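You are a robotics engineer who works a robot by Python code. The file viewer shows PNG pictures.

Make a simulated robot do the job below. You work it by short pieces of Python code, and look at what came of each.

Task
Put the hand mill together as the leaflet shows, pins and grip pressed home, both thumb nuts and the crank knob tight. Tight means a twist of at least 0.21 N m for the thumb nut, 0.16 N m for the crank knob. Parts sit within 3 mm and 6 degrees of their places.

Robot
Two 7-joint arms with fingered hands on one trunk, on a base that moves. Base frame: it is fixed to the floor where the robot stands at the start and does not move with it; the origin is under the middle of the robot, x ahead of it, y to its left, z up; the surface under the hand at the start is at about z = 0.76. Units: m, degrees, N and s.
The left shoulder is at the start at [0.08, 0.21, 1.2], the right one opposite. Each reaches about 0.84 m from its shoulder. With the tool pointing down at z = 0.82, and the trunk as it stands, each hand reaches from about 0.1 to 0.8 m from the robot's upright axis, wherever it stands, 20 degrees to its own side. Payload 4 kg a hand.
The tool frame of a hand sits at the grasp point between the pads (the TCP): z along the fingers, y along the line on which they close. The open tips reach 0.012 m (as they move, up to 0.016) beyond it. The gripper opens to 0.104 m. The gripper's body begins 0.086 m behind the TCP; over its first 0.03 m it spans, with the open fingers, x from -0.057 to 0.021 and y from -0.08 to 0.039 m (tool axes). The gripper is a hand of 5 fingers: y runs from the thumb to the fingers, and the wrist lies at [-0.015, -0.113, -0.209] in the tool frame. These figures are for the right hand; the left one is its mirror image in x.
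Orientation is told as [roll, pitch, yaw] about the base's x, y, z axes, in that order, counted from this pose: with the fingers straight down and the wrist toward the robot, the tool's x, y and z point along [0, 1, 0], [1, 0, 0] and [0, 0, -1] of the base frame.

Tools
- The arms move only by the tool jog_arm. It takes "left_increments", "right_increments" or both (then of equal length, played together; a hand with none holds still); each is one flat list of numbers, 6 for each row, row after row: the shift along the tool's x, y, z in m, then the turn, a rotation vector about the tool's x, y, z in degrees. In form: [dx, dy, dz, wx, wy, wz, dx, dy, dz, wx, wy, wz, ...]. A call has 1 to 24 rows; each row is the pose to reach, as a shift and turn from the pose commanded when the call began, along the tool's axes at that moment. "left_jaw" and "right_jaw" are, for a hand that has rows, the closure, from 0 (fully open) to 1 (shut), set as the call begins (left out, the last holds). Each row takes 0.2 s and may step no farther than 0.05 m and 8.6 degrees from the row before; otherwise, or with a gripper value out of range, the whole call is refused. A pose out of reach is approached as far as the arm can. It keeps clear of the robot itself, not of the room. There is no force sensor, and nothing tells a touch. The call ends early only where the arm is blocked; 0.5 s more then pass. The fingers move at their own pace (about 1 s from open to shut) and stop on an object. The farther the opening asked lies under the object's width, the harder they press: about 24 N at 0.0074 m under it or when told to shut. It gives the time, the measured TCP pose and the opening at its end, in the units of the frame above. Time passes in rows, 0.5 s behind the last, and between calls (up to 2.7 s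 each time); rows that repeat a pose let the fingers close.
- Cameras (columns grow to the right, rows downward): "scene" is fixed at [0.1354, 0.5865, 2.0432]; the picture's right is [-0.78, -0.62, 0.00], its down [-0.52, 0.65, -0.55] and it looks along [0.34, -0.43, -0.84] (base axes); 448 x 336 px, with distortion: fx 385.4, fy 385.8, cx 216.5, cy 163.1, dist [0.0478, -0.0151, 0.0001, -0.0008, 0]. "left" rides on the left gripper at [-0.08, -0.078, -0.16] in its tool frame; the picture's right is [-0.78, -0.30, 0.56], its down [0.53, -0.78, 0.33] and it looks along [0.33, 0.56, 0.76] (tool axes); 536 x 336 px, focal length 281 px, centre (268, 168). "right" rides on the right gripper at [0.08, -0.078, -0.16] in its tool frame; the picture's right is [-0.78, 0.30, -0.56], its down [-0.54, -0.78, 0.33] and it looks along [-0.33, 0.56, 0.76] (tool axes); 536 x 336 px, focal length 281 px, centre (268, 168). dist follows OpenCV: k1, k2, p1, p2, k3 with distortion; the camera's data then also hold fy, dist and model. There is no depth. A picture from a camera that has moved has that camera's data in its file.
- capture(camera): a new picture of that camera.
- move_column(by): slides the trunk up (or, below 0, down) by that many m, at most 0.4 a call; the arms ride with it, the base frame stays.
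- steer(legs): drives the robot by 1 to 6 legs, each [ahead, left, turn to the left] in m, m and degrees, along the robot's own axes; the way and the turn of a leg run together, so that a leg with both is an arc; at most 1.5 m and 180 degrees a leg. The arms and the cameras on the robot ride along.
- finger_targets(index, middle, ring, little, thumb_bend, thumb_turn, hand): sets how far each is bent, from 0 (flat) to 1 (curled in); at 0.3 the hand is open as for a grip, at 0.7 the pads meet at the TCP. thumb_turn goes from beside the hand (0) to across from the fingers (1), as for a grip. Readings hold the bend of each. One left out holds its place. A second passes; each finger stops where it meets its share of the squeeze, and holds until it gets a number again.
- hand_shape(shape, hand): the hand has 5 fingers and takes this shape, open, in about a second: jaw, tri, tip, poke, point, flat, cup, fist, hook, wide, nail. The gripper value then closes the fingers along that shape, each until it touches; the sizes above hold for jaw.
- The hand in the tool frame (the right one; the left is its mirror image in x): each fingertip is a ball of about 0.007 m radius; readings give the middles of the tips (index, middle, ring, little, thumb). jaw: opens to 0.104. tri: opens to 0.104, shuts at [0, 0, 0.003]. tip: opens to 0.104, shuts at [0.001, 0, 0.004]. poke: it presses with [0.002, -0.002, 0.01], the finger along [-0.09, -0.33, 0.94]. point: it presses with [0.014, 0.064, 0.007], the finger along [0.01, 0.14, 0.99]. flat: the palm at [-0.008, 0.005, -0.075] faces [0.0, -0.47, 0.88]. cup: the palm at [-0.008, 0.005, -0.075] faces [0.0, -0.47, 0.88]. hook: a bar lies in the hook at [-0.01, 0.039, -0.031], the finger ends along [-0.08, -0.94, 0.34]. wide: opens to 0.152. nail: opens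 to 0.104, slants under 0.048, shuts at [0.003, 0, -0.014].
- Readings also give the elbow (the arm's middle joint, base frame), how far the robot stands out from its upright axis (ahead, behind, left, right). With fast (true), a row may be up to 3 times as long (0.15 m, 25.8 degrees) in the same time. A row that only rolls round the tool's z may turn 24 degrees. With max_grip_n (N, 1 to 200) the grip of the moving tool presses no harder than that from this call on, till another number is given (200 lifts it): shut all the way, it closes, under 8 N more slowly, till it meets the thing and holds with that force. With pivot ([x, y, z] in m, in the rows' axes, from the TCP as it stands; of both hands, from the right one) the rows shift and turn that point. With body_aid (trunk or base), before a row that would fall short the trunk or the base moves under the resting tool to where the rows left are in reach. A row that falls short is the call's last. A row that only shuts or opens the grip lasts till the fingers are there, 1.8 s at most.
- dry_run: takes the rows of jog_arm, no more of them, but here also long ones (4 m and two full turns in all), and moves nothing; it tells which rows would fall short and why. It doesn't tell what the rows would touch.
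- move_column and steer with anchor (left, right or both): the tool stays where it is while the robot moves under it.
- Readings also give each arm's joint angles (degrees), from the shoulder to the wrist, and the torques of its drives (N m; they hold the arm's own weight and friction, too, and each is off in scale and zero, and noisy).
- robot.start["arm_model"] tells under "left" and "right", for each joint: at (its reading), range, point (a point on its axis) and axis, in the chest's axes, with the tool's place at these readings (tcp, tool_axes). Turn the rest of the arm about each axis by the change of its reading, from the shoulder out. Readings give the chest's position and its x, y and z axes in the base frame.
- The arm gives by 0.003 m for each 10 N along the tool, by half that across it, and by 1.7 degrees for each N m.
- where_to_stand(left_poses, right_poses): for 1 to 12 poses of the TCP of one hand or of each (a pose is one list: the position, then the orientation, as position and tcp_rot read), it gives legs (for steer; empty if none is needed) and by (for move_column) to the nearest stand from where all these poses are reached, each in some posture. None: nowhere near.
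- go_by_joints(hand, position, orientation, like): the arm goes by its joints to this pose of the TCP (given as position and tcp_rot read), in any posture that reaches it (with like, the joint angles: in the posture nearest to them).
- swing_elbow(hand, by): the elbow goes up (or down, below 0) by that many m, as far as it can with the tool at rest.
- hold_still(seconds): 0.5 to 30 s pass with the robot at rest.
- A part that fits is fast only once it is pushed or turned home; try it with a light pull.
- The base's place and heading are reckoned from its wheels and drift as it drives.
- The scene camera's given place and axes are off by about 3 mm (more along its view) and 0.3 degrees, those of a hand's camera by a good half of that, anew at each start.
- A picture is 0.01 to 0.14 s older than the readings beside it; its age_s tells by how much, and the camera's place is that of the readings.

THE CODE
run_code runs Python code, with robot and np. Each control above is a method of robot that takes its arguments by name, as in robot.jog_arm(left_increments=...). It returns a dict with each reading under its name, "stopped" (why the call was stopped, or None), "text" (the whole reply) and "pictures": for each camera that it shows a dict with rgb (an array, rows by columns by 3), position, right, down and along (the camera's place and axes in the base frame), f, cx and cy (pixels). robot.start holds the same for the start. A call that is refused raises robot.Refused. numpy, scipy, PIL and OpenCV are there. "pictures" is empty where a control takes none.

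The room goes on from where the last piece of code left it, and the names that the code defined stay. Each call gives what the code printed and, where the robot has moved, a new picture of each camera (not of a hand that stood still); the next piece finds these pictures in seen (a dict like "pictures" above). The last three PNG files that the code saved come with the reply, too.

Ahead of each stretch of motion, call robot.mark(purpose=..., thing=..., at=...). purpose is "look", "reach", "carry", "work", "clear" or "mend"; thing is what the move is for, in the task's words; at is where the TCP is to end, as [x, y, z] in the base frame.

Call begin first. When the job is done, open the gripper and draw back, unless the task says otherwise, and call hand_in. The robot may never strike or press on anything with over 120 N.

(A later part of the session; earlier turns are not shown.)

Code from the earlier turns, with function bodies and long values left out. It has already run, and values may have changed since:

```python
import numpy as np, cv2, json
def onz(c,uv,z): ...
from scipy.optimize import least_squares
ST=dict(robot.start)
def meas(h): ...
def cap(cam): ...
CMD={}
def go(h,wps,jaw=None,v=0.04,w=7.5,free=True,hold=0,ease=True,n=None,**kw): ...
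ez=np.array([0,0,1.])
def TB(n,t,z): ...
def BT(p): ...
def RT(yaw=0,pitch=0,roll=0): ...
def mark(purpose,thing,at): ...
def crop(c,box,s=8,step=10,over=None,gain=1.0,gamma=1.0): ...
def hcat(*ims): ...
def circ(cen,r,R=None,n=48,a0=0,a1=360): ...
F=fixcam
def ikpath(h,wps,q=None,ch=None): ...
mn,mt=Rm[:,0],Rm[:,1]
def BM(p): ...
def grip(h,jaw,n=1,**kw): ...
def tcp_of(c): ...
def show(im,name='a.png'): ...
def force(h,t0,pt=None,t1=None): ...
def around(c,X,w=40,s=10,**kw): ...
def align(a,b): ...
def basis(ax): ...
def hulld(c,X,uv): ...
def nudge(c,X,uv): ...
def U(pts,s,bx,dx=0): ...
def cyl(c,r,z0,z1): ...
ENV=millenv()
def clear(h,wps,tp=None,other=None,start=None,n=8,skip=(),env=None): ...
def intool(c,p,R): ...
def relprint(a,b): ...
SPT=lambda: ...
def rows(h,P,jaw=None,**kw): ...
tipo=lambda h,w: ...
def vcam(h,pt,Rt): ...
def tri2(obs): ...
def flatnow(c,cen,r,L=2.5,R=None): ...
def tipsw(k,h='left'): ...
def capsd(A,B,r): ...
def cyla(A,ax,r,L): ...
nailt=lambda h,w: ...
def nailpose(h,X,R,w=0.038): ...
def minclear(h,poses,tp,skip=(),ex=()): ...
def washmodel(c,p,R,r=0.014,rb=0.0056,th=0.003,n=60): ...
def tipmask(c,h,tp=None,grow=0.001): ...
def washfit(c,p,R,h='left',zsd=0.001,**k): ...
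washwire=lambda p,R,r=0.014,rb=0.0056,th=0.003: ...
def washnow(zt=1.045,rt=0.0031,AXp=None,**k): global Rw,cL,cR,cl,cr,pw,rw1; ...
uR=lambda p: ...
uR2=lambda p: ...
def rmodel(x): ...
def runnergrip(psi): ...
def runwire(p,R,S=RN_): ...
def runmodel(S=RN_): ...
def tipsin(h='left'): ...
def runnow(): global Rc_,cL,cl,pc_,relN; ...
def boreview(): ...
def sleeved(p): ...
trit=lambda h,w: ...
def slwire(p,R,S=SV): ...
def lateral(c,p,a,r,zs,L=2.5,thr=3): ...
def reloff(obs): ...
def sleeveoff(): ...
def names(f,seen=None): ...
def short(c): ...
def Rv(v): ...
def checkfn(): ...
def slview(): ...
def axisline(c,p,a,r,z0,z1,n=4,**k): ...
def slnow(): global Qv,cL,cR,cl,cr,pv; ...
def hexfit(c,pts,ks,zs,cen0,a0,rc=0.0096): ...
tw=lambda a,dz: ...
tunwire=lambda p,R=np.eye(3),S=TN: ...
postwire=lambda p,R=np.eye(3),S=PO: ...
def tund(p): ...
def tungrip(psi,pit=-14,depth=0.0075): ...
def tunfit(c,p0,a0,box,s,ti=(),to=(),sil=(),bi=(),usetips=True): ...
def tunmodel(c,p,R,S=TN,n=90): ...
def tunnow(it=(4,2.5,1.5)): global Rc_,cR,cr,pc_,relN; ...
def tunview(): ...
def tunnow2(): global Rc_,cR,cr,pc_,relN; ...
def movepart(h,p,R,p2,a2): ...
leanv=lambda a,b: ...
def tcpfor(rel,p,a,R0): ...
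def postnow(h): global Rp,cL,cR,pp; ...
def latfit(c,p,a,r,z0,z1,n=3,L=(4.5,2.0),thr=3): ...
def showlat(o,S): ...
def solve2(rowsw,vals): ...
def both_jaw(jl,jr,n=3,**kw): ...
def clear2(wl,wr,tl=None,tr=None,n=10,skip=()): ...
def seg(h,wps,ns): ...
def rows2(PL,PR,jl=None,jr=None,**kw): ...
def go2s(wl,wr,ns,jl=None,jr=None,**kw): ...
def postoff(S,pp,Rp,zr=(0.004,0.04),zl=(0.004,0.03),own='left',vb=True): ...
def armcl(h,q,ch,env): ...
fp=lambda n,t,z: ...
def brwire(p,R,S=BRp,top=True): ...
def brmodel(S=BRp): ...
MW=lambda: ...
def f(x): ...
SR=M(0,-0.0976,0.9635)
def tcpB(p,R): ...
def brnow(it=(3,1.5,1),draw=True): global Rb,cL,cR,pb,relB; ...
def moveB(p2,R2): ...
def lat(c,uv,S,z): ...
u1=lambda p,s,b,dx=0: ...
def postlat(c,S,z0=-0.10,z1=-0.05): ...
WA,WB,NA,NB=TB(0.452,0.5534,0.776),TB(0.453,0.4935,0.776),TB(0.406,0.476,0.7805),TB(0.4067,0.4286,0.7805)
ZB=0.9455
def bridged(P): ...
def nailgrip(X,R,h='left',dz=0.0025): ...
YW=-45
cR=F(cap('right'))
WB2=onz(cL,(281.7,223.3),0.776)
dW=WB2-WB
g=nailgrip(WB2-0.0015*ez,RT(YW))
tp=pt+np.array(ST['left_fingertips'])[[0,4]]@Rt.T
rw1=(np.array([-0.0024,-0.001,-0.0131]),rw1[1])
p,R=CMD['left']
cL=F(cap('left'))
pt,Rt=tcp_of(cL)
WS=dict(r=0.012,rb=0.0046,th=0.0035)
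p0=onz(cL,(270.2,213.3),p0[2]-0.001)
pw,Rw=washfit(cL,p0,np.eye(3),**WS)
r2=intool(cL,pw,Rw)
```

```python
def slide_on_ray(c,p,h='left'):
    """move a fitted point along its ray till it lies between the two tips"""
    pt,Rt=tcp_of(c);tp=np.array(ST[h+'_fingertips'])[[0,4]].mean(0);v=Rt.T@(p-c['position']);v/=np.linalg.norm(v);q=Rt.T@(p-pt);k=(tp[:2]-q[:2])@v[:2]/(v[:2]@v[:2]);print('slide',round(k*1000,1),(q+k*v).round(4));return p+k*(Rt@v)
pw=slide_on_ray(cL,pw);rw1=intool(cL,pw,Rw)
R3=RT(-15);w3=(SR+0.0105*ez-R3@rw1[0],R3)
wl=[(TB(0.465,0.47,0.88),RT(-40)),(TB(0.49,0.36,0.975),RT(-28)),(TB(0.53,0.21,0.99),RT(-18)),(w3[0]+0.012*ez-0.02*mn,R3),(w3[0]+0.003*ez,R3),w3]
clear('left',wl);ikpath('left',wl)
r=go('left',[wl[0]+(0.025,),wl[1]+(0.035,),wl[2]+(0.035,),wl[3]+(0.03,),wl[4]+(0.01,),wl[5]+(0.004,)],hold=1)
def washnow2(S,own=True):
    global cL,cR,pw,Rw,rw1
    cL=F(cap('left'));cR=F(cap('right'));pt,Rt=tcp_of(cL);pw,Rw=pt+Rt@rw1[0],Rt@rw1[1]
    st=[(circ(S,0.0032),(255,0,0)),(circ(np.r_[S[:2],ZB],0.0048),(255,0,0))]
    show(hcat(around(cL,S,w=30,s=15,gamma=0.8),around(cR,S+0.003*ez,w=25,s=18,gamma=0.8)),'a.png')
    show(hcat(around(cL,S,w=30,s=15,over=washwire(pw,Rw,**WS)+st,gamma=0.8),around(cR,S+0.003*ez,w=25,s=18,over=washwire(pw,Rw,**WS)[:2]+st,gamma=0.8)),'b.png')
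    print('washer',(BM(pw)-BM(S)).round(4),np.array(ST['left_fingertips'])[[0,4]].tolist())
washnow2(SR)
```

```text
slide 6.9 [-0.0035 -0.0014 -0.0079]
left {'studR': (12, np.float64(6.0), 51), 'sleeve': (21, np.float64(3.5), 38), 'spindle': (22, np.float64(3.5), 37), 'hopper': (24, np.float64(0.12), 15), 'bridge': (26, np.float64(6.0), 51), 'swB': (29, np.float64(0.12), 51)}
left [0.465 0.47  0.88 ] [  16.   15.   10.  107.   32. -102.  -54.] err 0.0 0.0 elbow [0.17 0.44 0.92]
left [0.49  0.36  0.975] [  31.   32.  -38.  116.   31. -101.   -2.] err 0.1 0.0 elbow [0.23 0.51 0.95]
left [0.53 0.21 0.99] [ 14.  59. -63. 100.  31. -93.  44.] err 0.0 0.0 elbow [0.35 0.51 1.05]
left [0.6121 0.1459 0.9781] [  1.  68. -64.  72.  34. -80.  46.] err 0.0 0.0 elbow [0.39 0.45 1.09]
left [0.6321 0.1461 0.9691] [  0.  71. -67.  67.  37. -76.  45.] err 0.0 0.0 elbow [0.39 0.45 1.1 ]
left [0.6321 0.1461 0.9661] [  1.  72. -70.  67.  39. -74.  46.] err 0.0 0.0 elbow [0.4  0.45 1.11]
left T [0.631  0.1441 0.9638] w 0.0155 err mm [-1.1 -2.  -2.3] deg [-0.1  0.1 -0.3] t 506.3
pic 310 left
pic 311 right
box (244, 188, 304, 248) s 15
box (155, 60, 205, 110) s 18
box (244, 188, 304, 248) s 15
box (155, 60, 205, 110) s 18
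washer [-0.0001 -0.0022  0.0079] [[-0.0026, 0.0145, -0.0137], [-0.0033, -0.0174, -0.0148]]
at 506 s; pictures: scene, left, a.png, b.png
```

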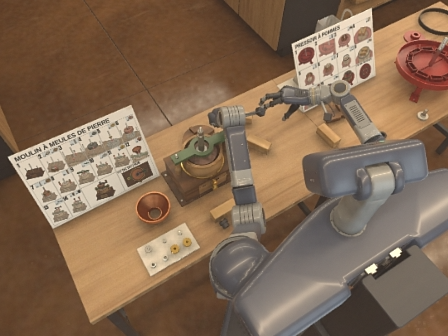

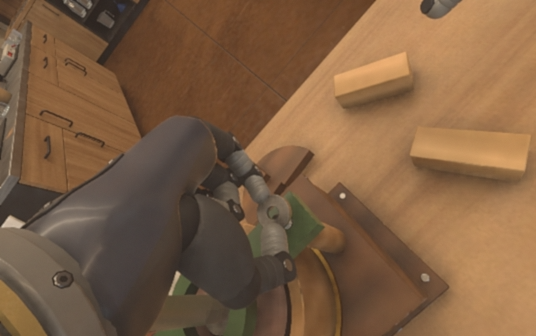

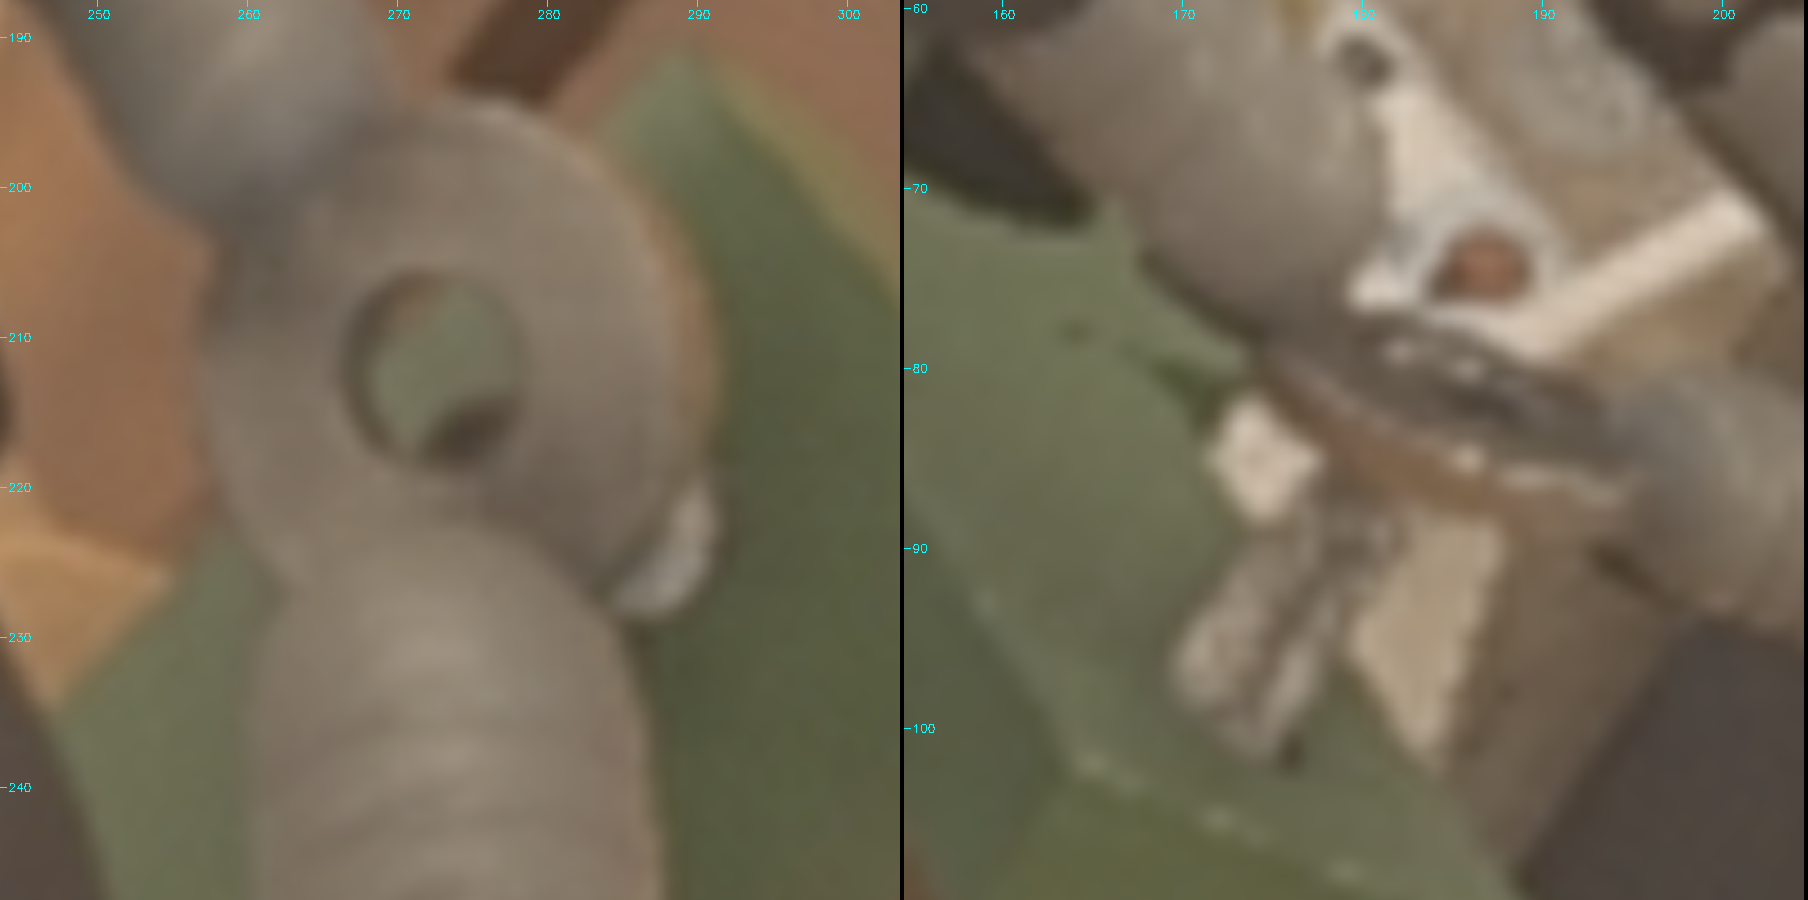

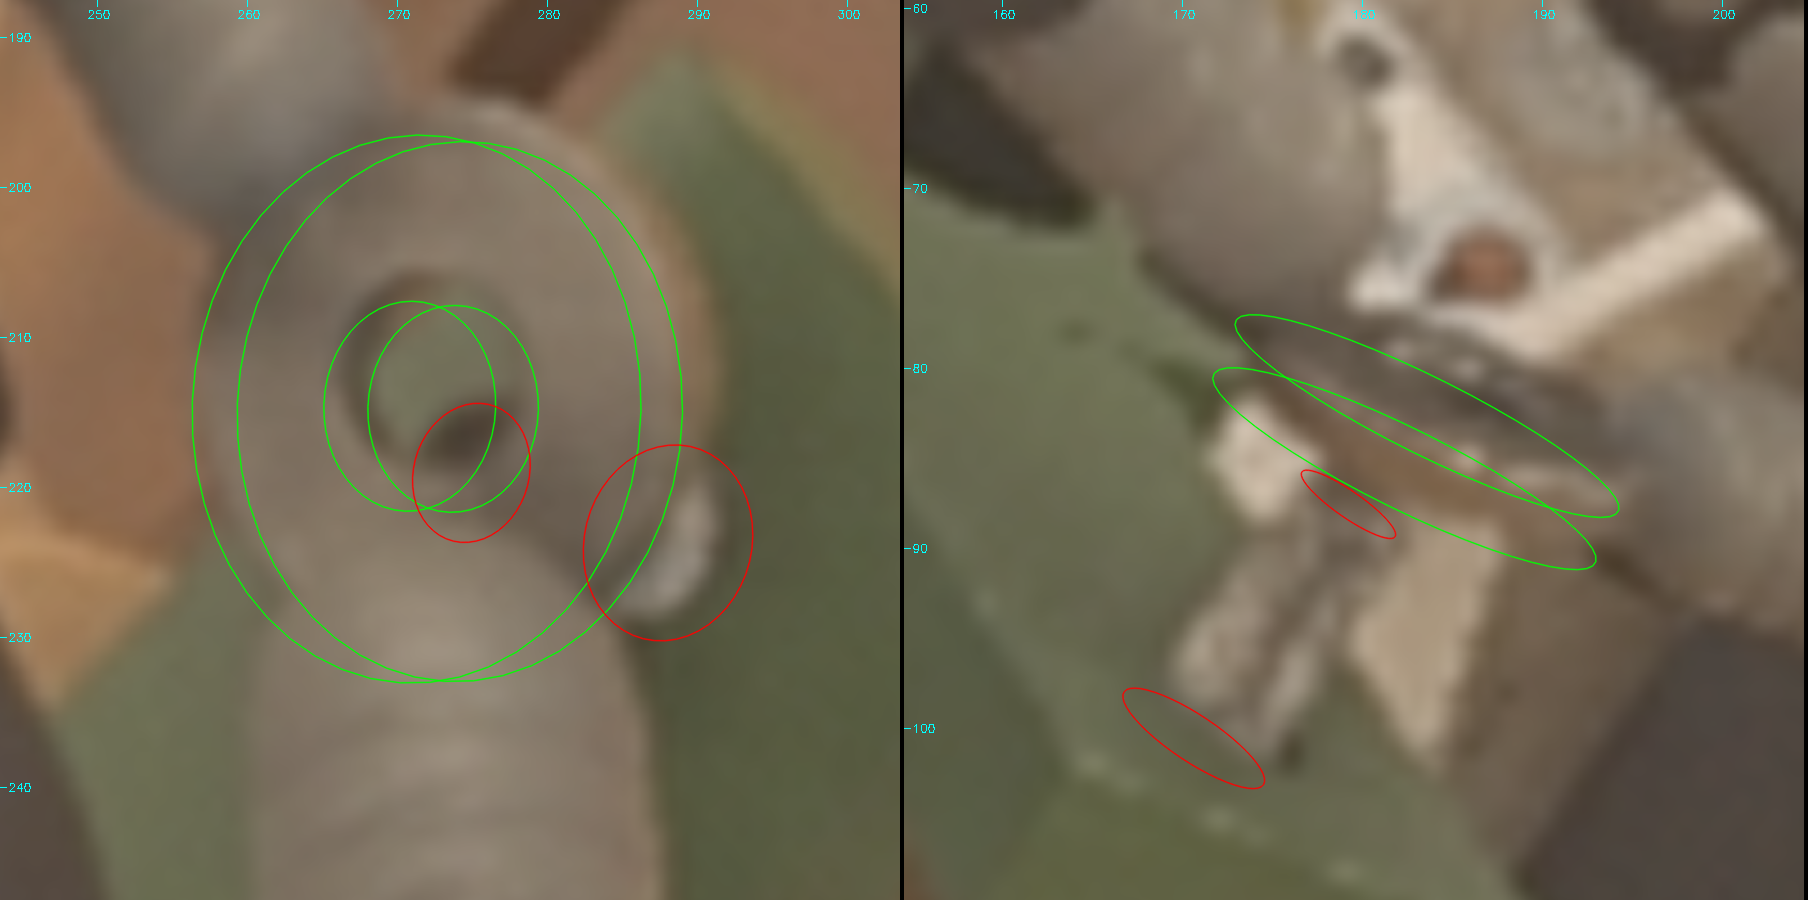

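```python
bL=(244,188,304,248);bR=(155,60,205,110)
cLn=nudge(cL,np.r_[SR[:2],ZB],u1((655,540),15,bL));cRn=nudge(cR,np.r_[SR[:2],ZB],u1((1232,722),18,bR,904))
def wfit2(cLn,cRn,p0,L,Rr,sL,sR,dx=904,lean0=(0,0)):
    def mk(x): a=leanv(*x[3:5]);a/=np.linalg.norm(a);return p0+x[:3]*1e-3,a
    def f(x):
        p,a=mk(x);B_=basis(a);r=[];T_=lambda r_,z=0:circ(p-z*a,r_,B_,n=80)
        for c,D,Uu in ((cLn,L,lambda q:U(q,sL,bL)),(cRn,Rr,lambda q:U(q,sR,bR,dx))):
            for k,pts in D.items():
                W=dict(bore=T_(WS['rb']),top=T_(WS['r']),bot=T_(WS['r'],WS['th']),sil=np.vstack([T_(WS['r']),T_(WS['r'],WS['th'])]))[k];r.append(hulld(c,W,Uu(pts))/0.4)
        return np.concatenate(r)
    s=least_squares(f,np.r_[0,0,0,lean0],loss='soft_l1');p,a=mk(s.x);print('rms',np.sqrt((s.fun**2).mean()).round(2),'lean',s.x[3:].round(1),'sd',np.sqrt(np.diag(np.linalg.inv(s.jac.T@s.jac))).round(2));return p,align(ez,a)
L=dict(bore=[(340,365),(365,300),(425,269),(500,295),(530,365),(505,440),(435,470),(368,440)],sil=[(200,350),(215,480),(270,590),(490,97),(590,135),(680,225),(725,350),(712,460)],top=[(675,340),(640,220),(560,135),(660,510),(600,580)])
Rr=dict(top=[(1290,372),(1380,425),(1470,455),(1560,480),(1450,322),(1550,365)],bot=[(1290,425),(1400,490),(1500,522)],bore=[(1378,348),(1530,415)])
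pw,Rw=wfit2(cLn,cRn,pw,L,Rr,15,18);print((BM(pw)-BM(SR))*1000,(BM(pw-0.0035*Rw[:,2])-BM(SR))*1000)
st=[(circ(SR,0.0032),(255,0,0)),(circ(np.r_[SR[:2],ZB],0.0048),(255,0,0))]
show(hcat(crop(cLn,bL,s=15,over=washwire(pw,Rw,**WS)+st,gamma=0.8),crop(cRn,bR,s=18,over=washwire(pw,Rw,**WS)[:3]+st,gamma=0.8)),'b.png')
pt,Rt=tcp_of(cL);print(Rt.T@(pw-pt),Rt.T@Rw[:,2])
```

```text
rms 1.18 lean [-16.1   5.5] sd [0.18 0.1  0.2  1.66 1.19]
[-1.307  -4.9261  9.4071] [-0.3396 -5.2465  6.0588]
[-0.0065 -0.0018 -0.0094] [ 0.0113 -0.2928 -0.9561]
at 506 s; pictures: b.png
```

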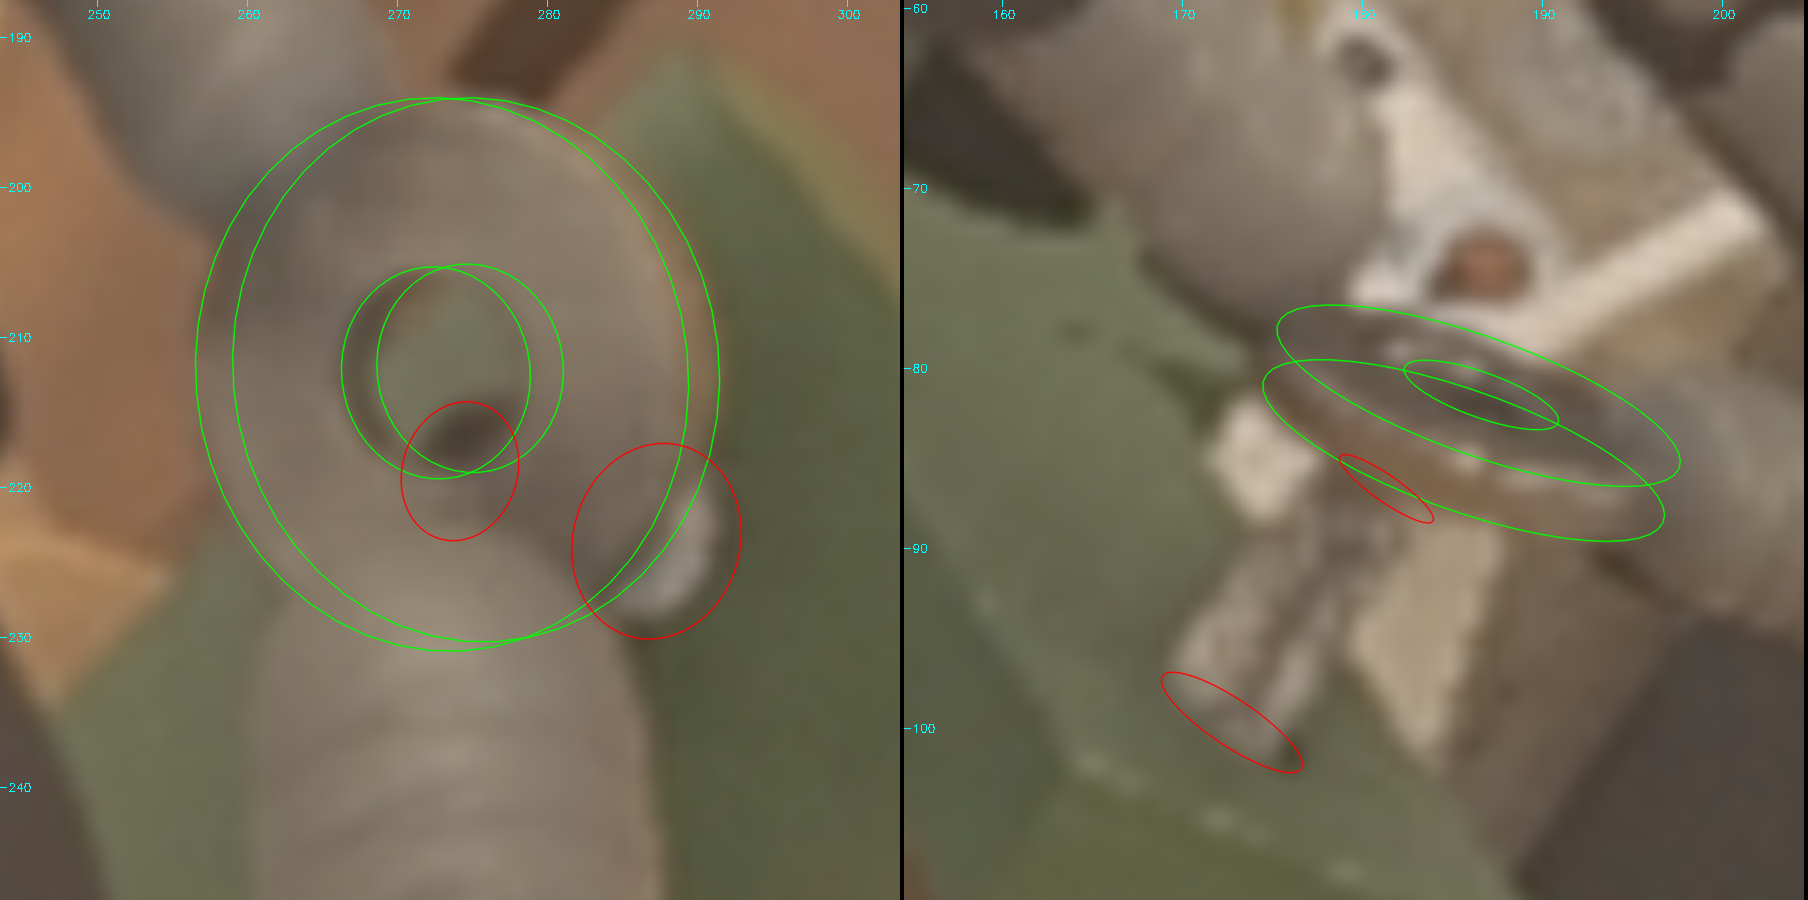

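```python
rw1=intool(cL,pw,Rw)
w=movepart('left',pw,Rw,SR+0.0068*ez,leanv(-2,0.5));clear('left',[w,(w[0]-0.012*ez,w[1])],skip=('studR',))
r=go('left',[w+(0.004,)],w=6,hold=1)
washnow2(SR)
```

```text
left {'bridge': (7, np.float64(2.0), 19), 'postR': (21, np.float64(2.0), 19)}
left T [0.6298 0.1497 0.9625] w 0.0155 err mm [-0.4 -0.5  0.6] deg [-0.  -0.4 -0.2] t 507.8
pic 312 left
pic 313 right
box (249, 181, 309, 241) s 15
box (155, 60, 205, 110) s 18
box (249, 181, 309, 241) s 15
box (155, 60, 205, 110) s 18
washer [-0.0001  0.0003  0.0086] [[-0.0026, 0.0145, -0.0137], [-0.0033, -0.0174, -0.0148]]
at 508 s; pictures: scene, left, a.png, b.png
```

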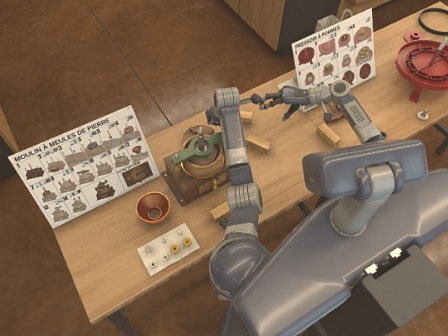

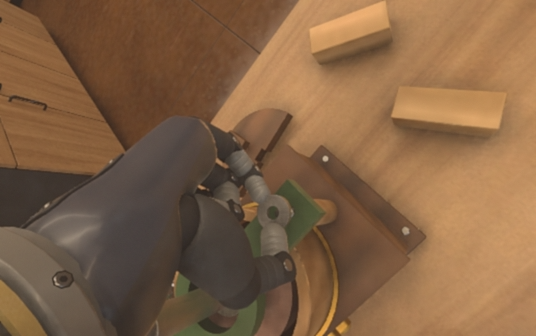

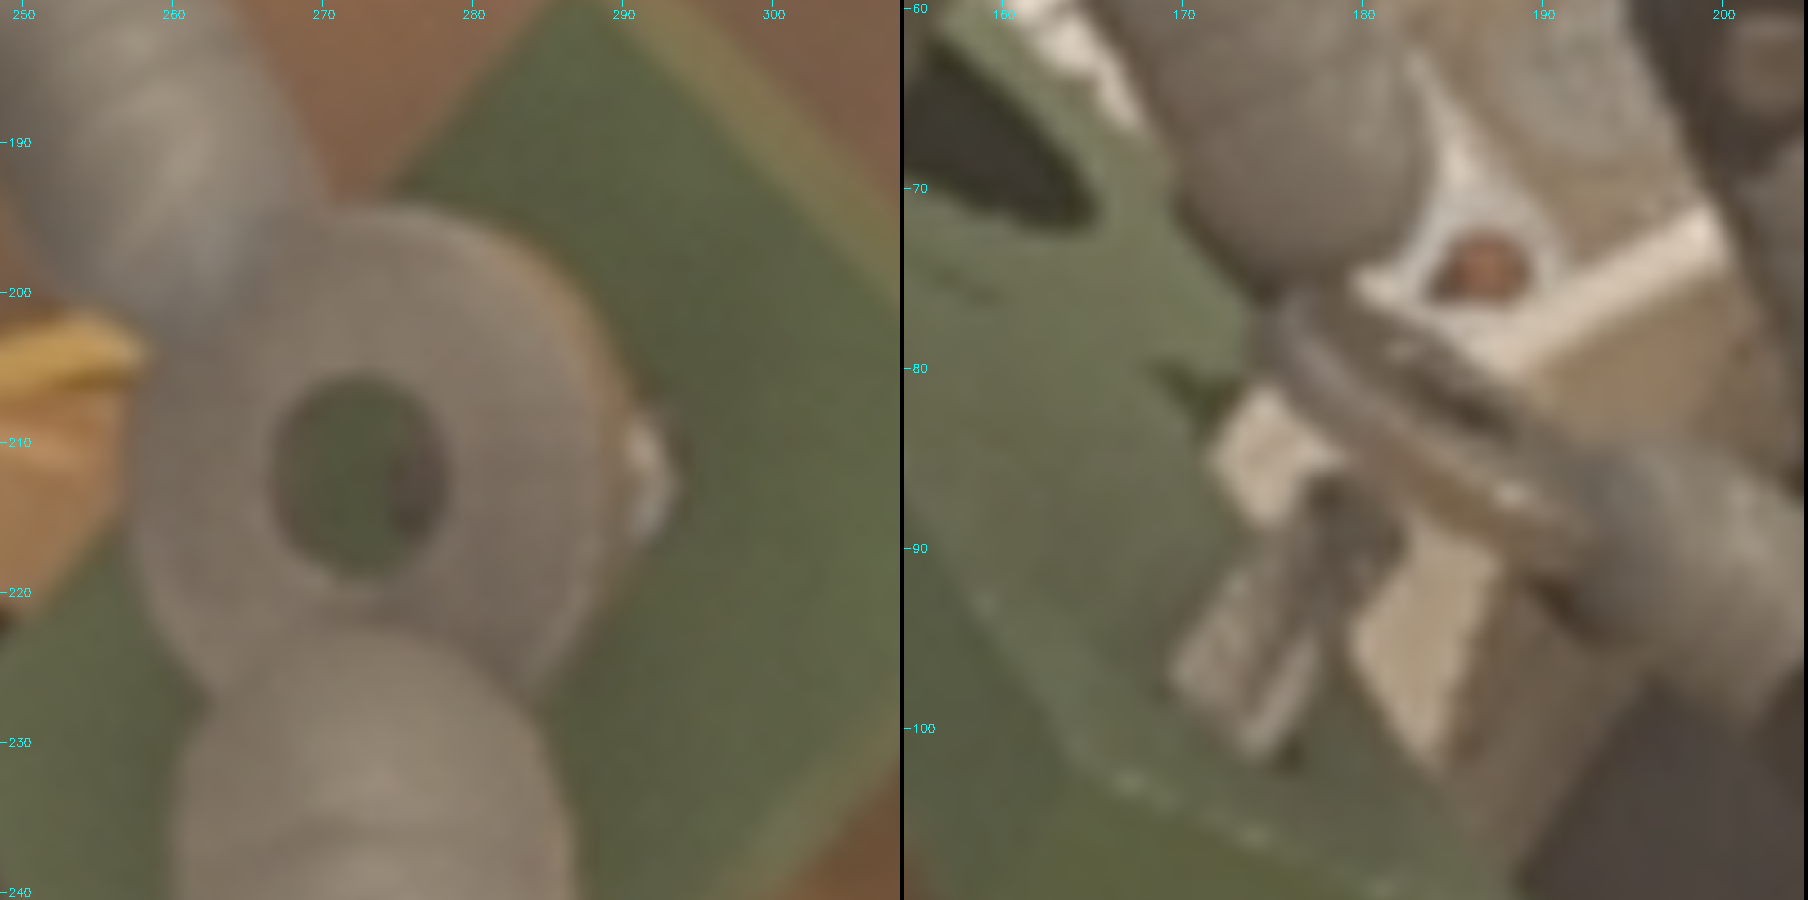

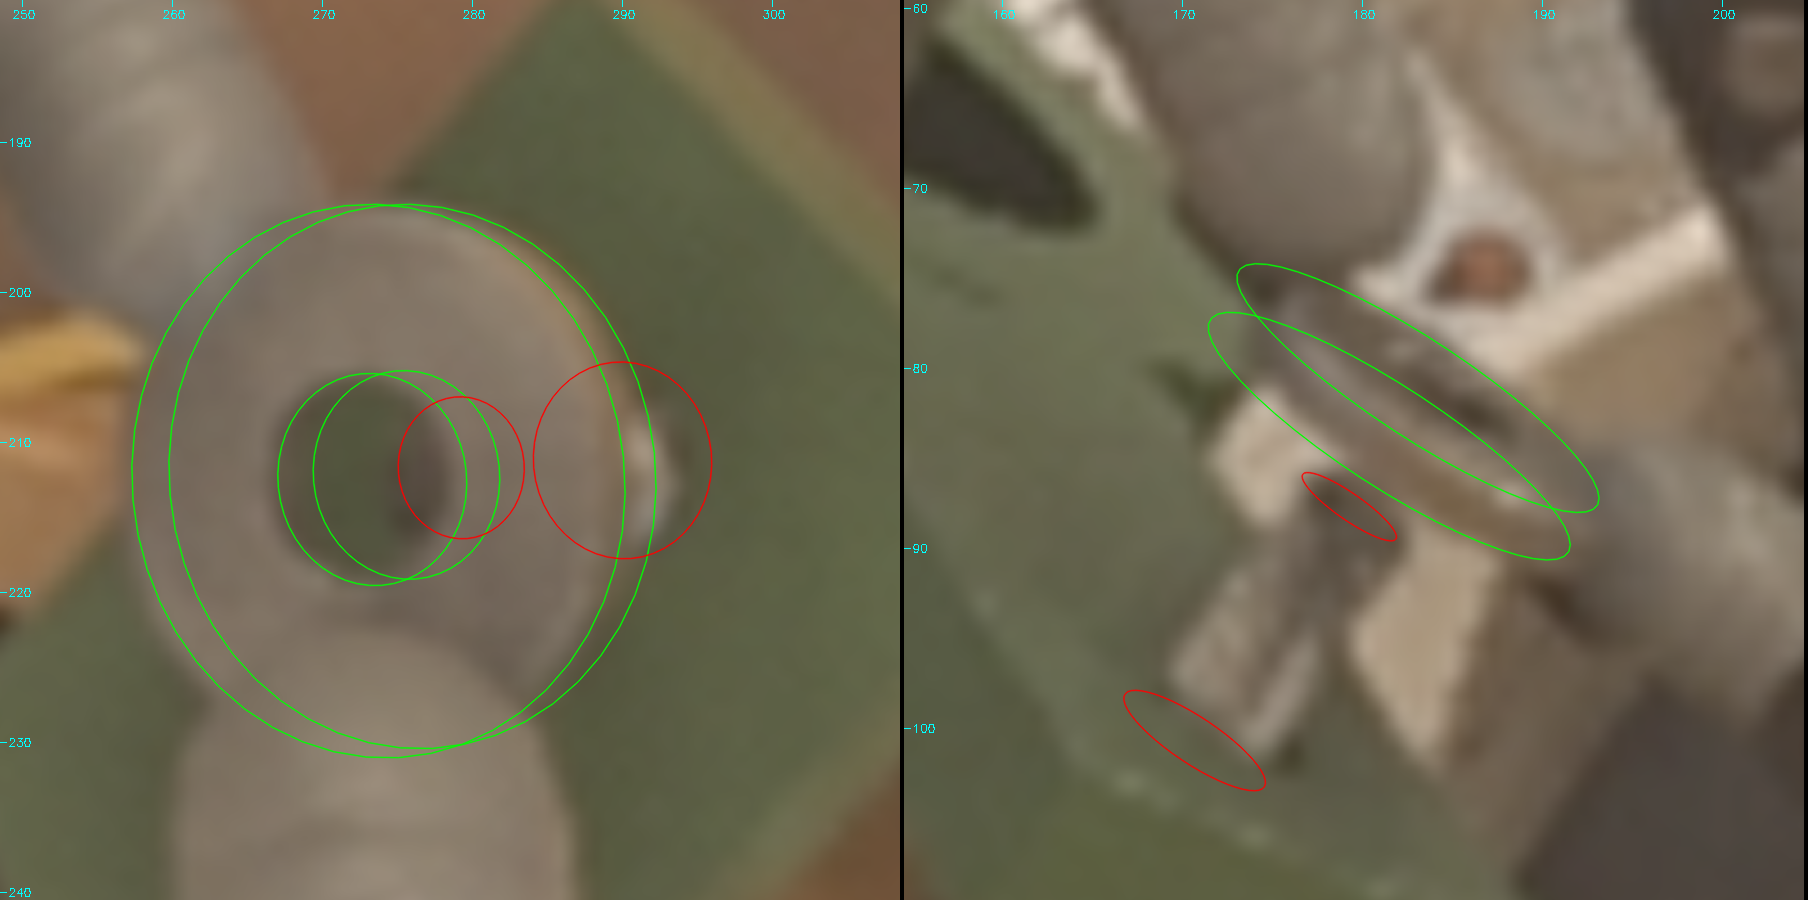

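```python
p,R=CMD['left'];p=p-0.0007*mn+0.0003*mt;T0=ST['left_joint torques']
r=rows('left',[(p-z*ez,R) for z in (0.001,0.003,0.005,0.0075,0.010)]);print(force('left',T0))
washnow2(SR)
```

```text
left T [0.6309 0.1505 0.952 ] w 0.0152 err [ 1.8  0.3 -0.2] stopped None t 509.9
(array([ 0.3, -0. , -0.3]), array([-0.2, -0.1,  0.1,  0.1,  0. ,  0. , -0. ]))
pic 314 left
pic 315 right
box (242, 182, 302, 242) s 15
box (155, 60, 205, 110) s 18
box (242, 182, 302, 242) s 15
box (155, 60, 205, 110) s 18
washer [ 0.0001  0.0006 -0.002 ] [[-0.0026, 0.0151, -0.0132], [-0.0033, -0.0174, -0.0148]]
at 510 s; pictures: scene, left, a.png, b.png
```

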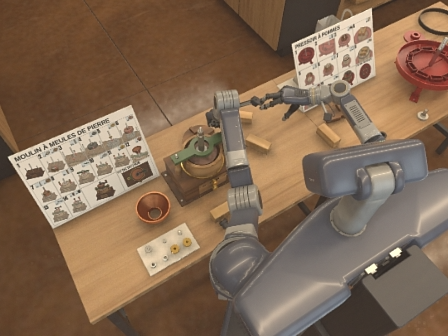

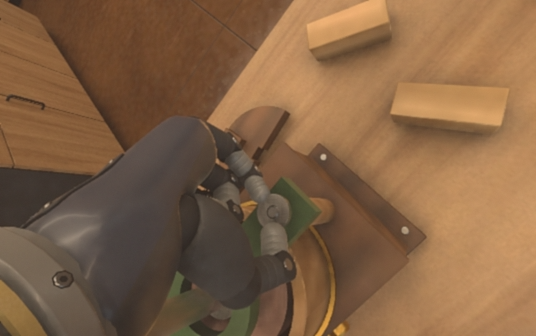

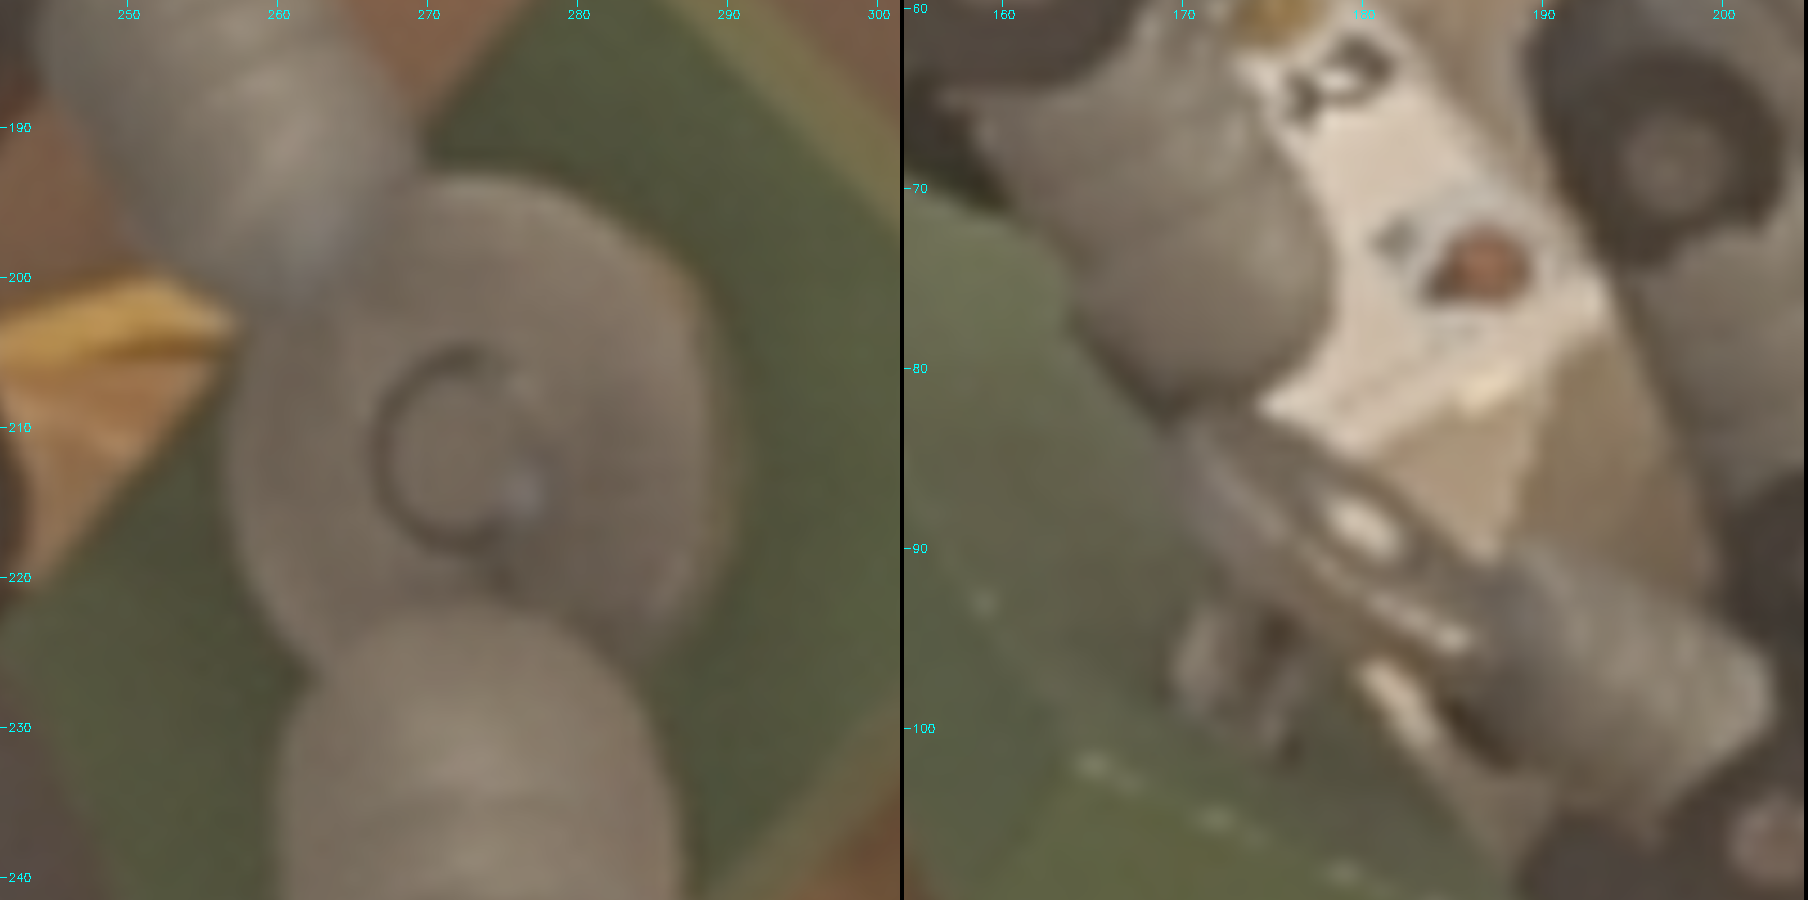

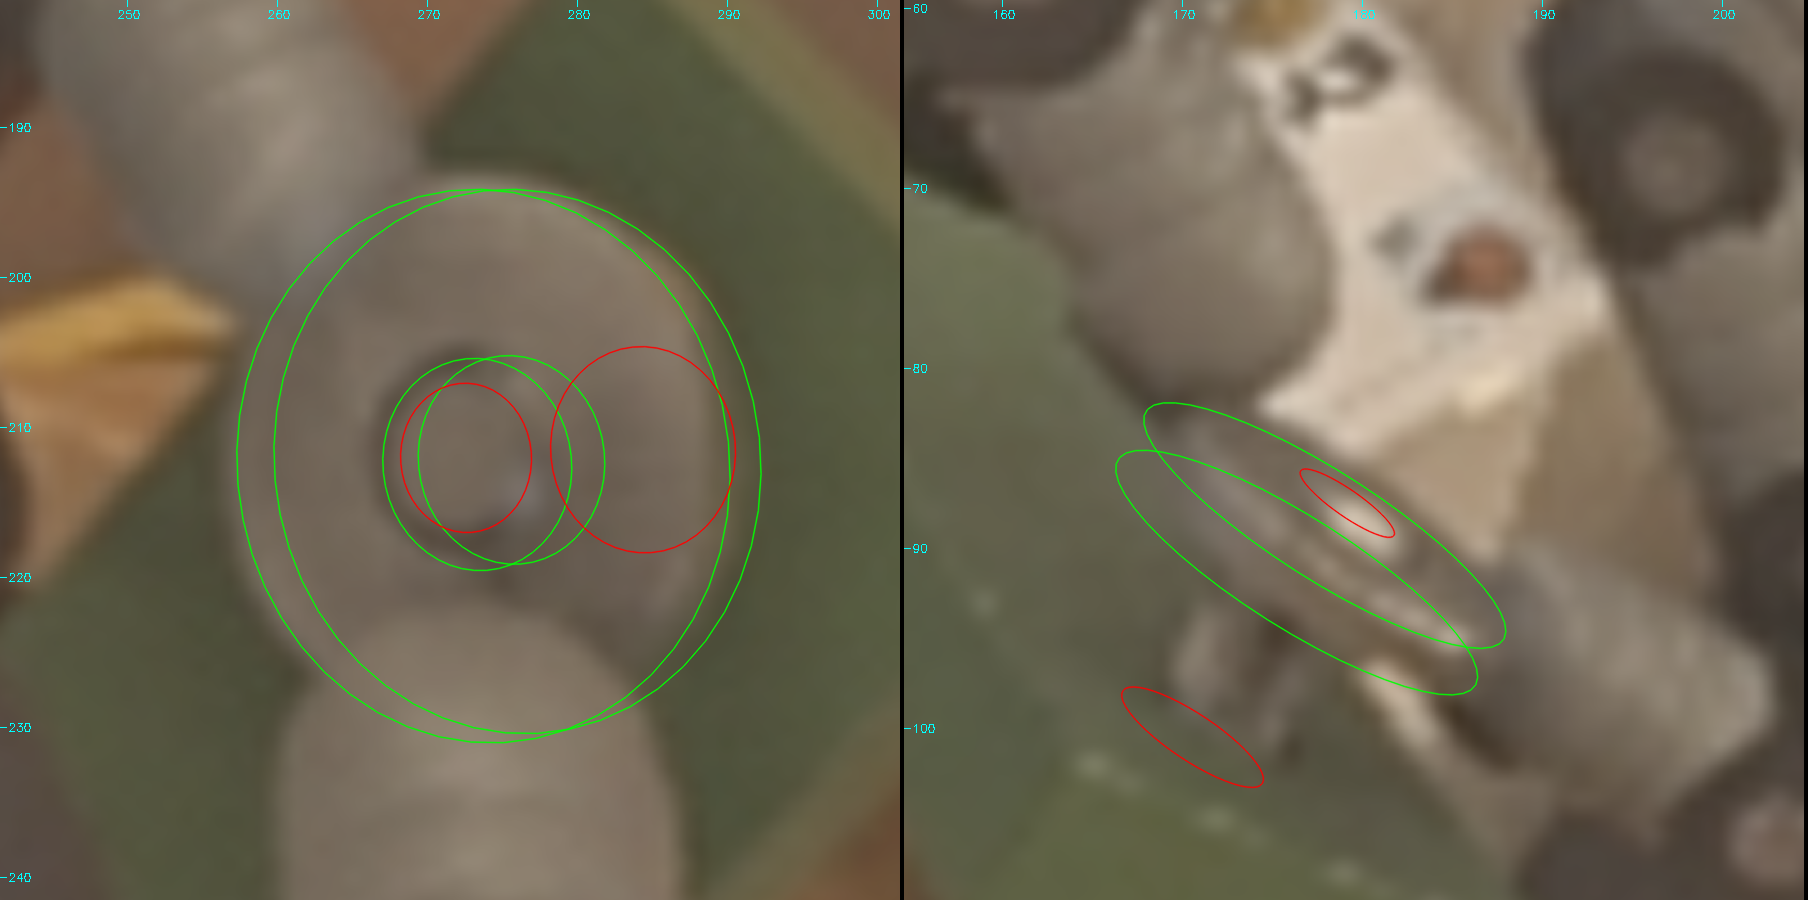

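```python
p,R=CMD['left']
r=rows('left',[(p-z*ez,R) for z in (0.0035,0.007)])
mark('clear','steel washer',p+0.03*ez)
r=grip('left',0.67,1)
cR=F(cap('right'));im1=around(cR,SR,w=25,s=18,gamma=0.8)
p,R=CMD['left'];WA2=WA+dW;RWA=RT(-45,-2);g=nailgrip(WA2-0.0015*ez,RWA)
wl=[(p+0.035*ez,R),(TB(0.535,0.20,0.995),RT(-20,4)),(TB(0.485,0.36,0.97),RT(-30)),(TB(0.46,0.52,0.87),RT(-42,-2)),(g[0]+0.04*ez,g[1]),(g[0]+0.018*ez,g[1])]
ENV.pop('swB',None);ENV['standB']=cyl(WB2*[1,1,0],0.006,0.76,0.778)
clear('left',wl+[g],tp=nailt('left',0.036),skip=('swA','table'));ikpath('left',wl+[g])
mark('reach','second steel washer',g[0])
r=go('left',[wl[0]+(0.018,),wl[1]+(0.035,),wl[2]+(0.04,),wl[3]+(0.04,),wl[4]+(0.025,),wl[5]+(0.01,)])
cL=F(cap('left'));cR=F(cap('right'));pt,Rt=tcp_of(cL);tp=pt+np.array(ST['left_fingertips'])[[0,4]]@Rt.T
show(hcat(around(cL,WA2,w=40,s=11,over=washwire(WA2,np.eye(3),**WS)[::2]+[x for x in tp],gamma=0.8),around(cR,SR,w=25,s=18,gamma=0.8)),'a.png')
```

```text
left T [0.6297 0.1512 0.9466] w 0.0155 err [0.5 1.  1.4] stopped None t 510.7
left grip w 0.036 bend [0.67, 0.93, 0.96, 0.96, 0.45, 1.0] err [1.2 1.7 1. ] t 512.2
[[-0.0011  0.0252 -0.0141]
 [ 0.0087 -0.0035 -0.048 ]
 [ 0.0249 -0.0058 -0.0569]
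 [ 0.0367 -0.0085 -0.0612]
 [-0.0021 -0.0251 -0.0154]]
pic 316 right
box (153, 62, 203, 112) s 18
left {'bridge': (6, np.float64(0.12), 19), 'studR': (13, np.float64(0.12), 51), 'hoA': (14, np.float64(7.0), 49), 'sleeve': (15, np.float64(1.62), 39), 'spindle': (18, np.float64(1.62), 37), 'postR': (21, np.float64(0.12), 19), 'standB': (26, np.float64(7.0), 17)}
left [0.6292 0.1503 0.9802] [-35.  66.  15.  49. -18. -92.   6.] err 0.0 0.0 elbow [0.33 0.27 1.07]
left [0.535 0.2   0.995] [-63.  55.  50.  94. -36. -94. -21.] err 0.0 0.0 elbow [0.21 0.21 1.03]
left [0.485 0.36  0.97 ] [ -56.   59.   77.  116.  -27. -104.  -69.] err 0.0 0.0 elbow [0.24 0.21 1.05]
left [0.46 0.52 0.87] [ -21.   67.  102.  101.  -33. -107. -123.] err 0.0 0.0 elbow [0.37 0.31 1.1 ]
left [0.4552 0.5552 0.8022] [ -10.   64.  108.   88.  -34. -100. -133.] err 0.0 0.0 elbow [0.38 0.36 1.09]
left [0.4552 0.5552 0.7802] [ -10.   60.  108.   85.  -31.  -98. -132.] err 0.0 0.0 elbow [0.37 0.36 1.07]
left [0.4552 0.5552 0.7622] [ -11.   55.  105.   82.  -25.  -98. -129.] err 0.0 0.0 elbow [0.35 0.36 1.04]
left T [0.4561 0.5563 0.7799] w 0.0344 err mm [ 0.9  1.2 -0.3] deg [ 0.1 -0.1  0.3] t 517.3
pic 317 left
pic 318 right
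box (240, 177, 320, 257) s 11
box (154, 62, 204, 112) s 18
at 517 s; pictures: scene, left, a.png
```

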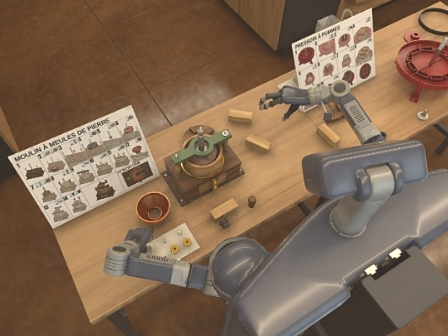

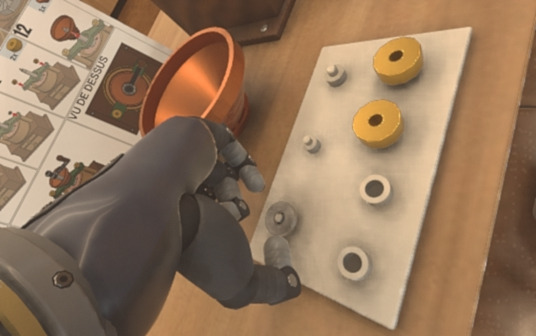

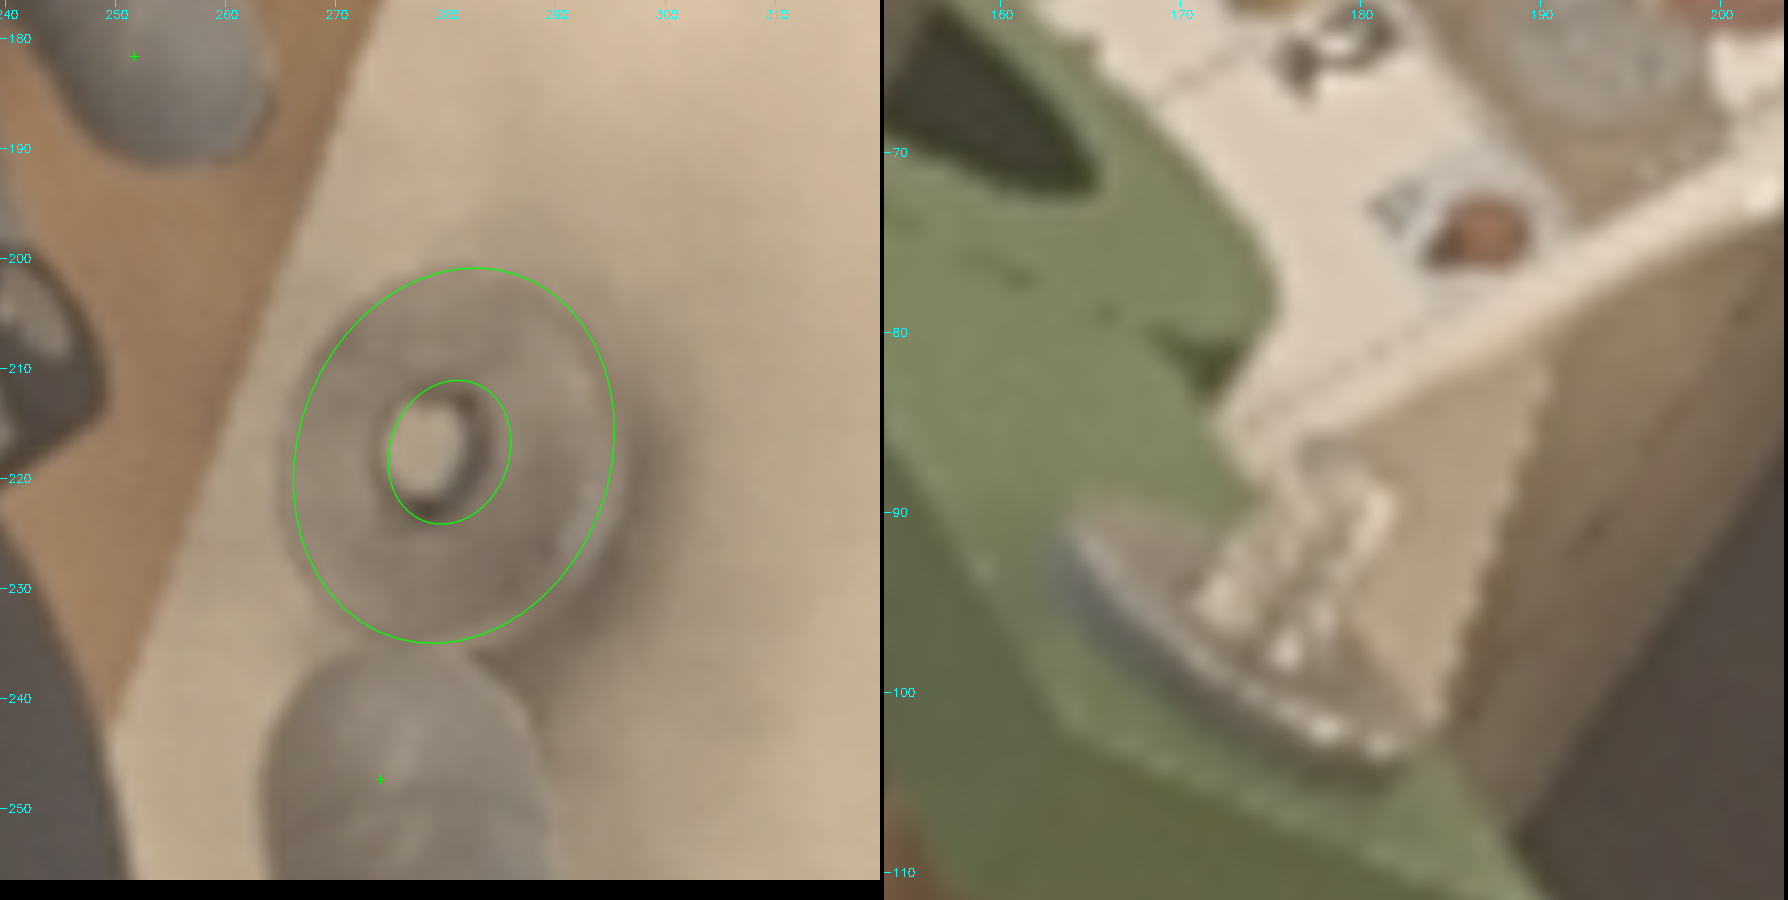

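```python
WA2=onz(cL,(279.0,217.9),0.776);print(BT(WA2));c317=cL
g=(WA2-RWA@np.array([-0.0018,-0.0012,-0.0135]),RWA)
r=go('left',[(g[0]+0.004*ez,g[1],0.008),g+(0.003,)],hold=0)
cL=F(cap('left'));pt,Rt=tcp_of(cL);tp=pt+np.array(ST['left_fingertips'])[[0,4]]@Rt.T;print('tips z',tp[:,2],'washer in tool',Rt.T@(WA2-pt))
show(around(cL,WA2,w=45,s=11,over=washwire(WA2,np.eye(3),**WS)[::2]+[x for x in tp],gamma=0.8),'a.png')
```

```text
[0.4536 0.5553 0.776 ]
left T [0.4581 0.5555 0.7623] w 0.0344 err mm [ 2.   0.1 -0.3] deg [ 0.1 -0.1  0.3] t 518.7
pic 319 left
tips z [0.7772 0.7767] washer in tool [-0.0027 -0.0027 -0.0139]
box (220, 169, 310, 259) s 11
at 519 s; pictures: scene, left, a.png
```

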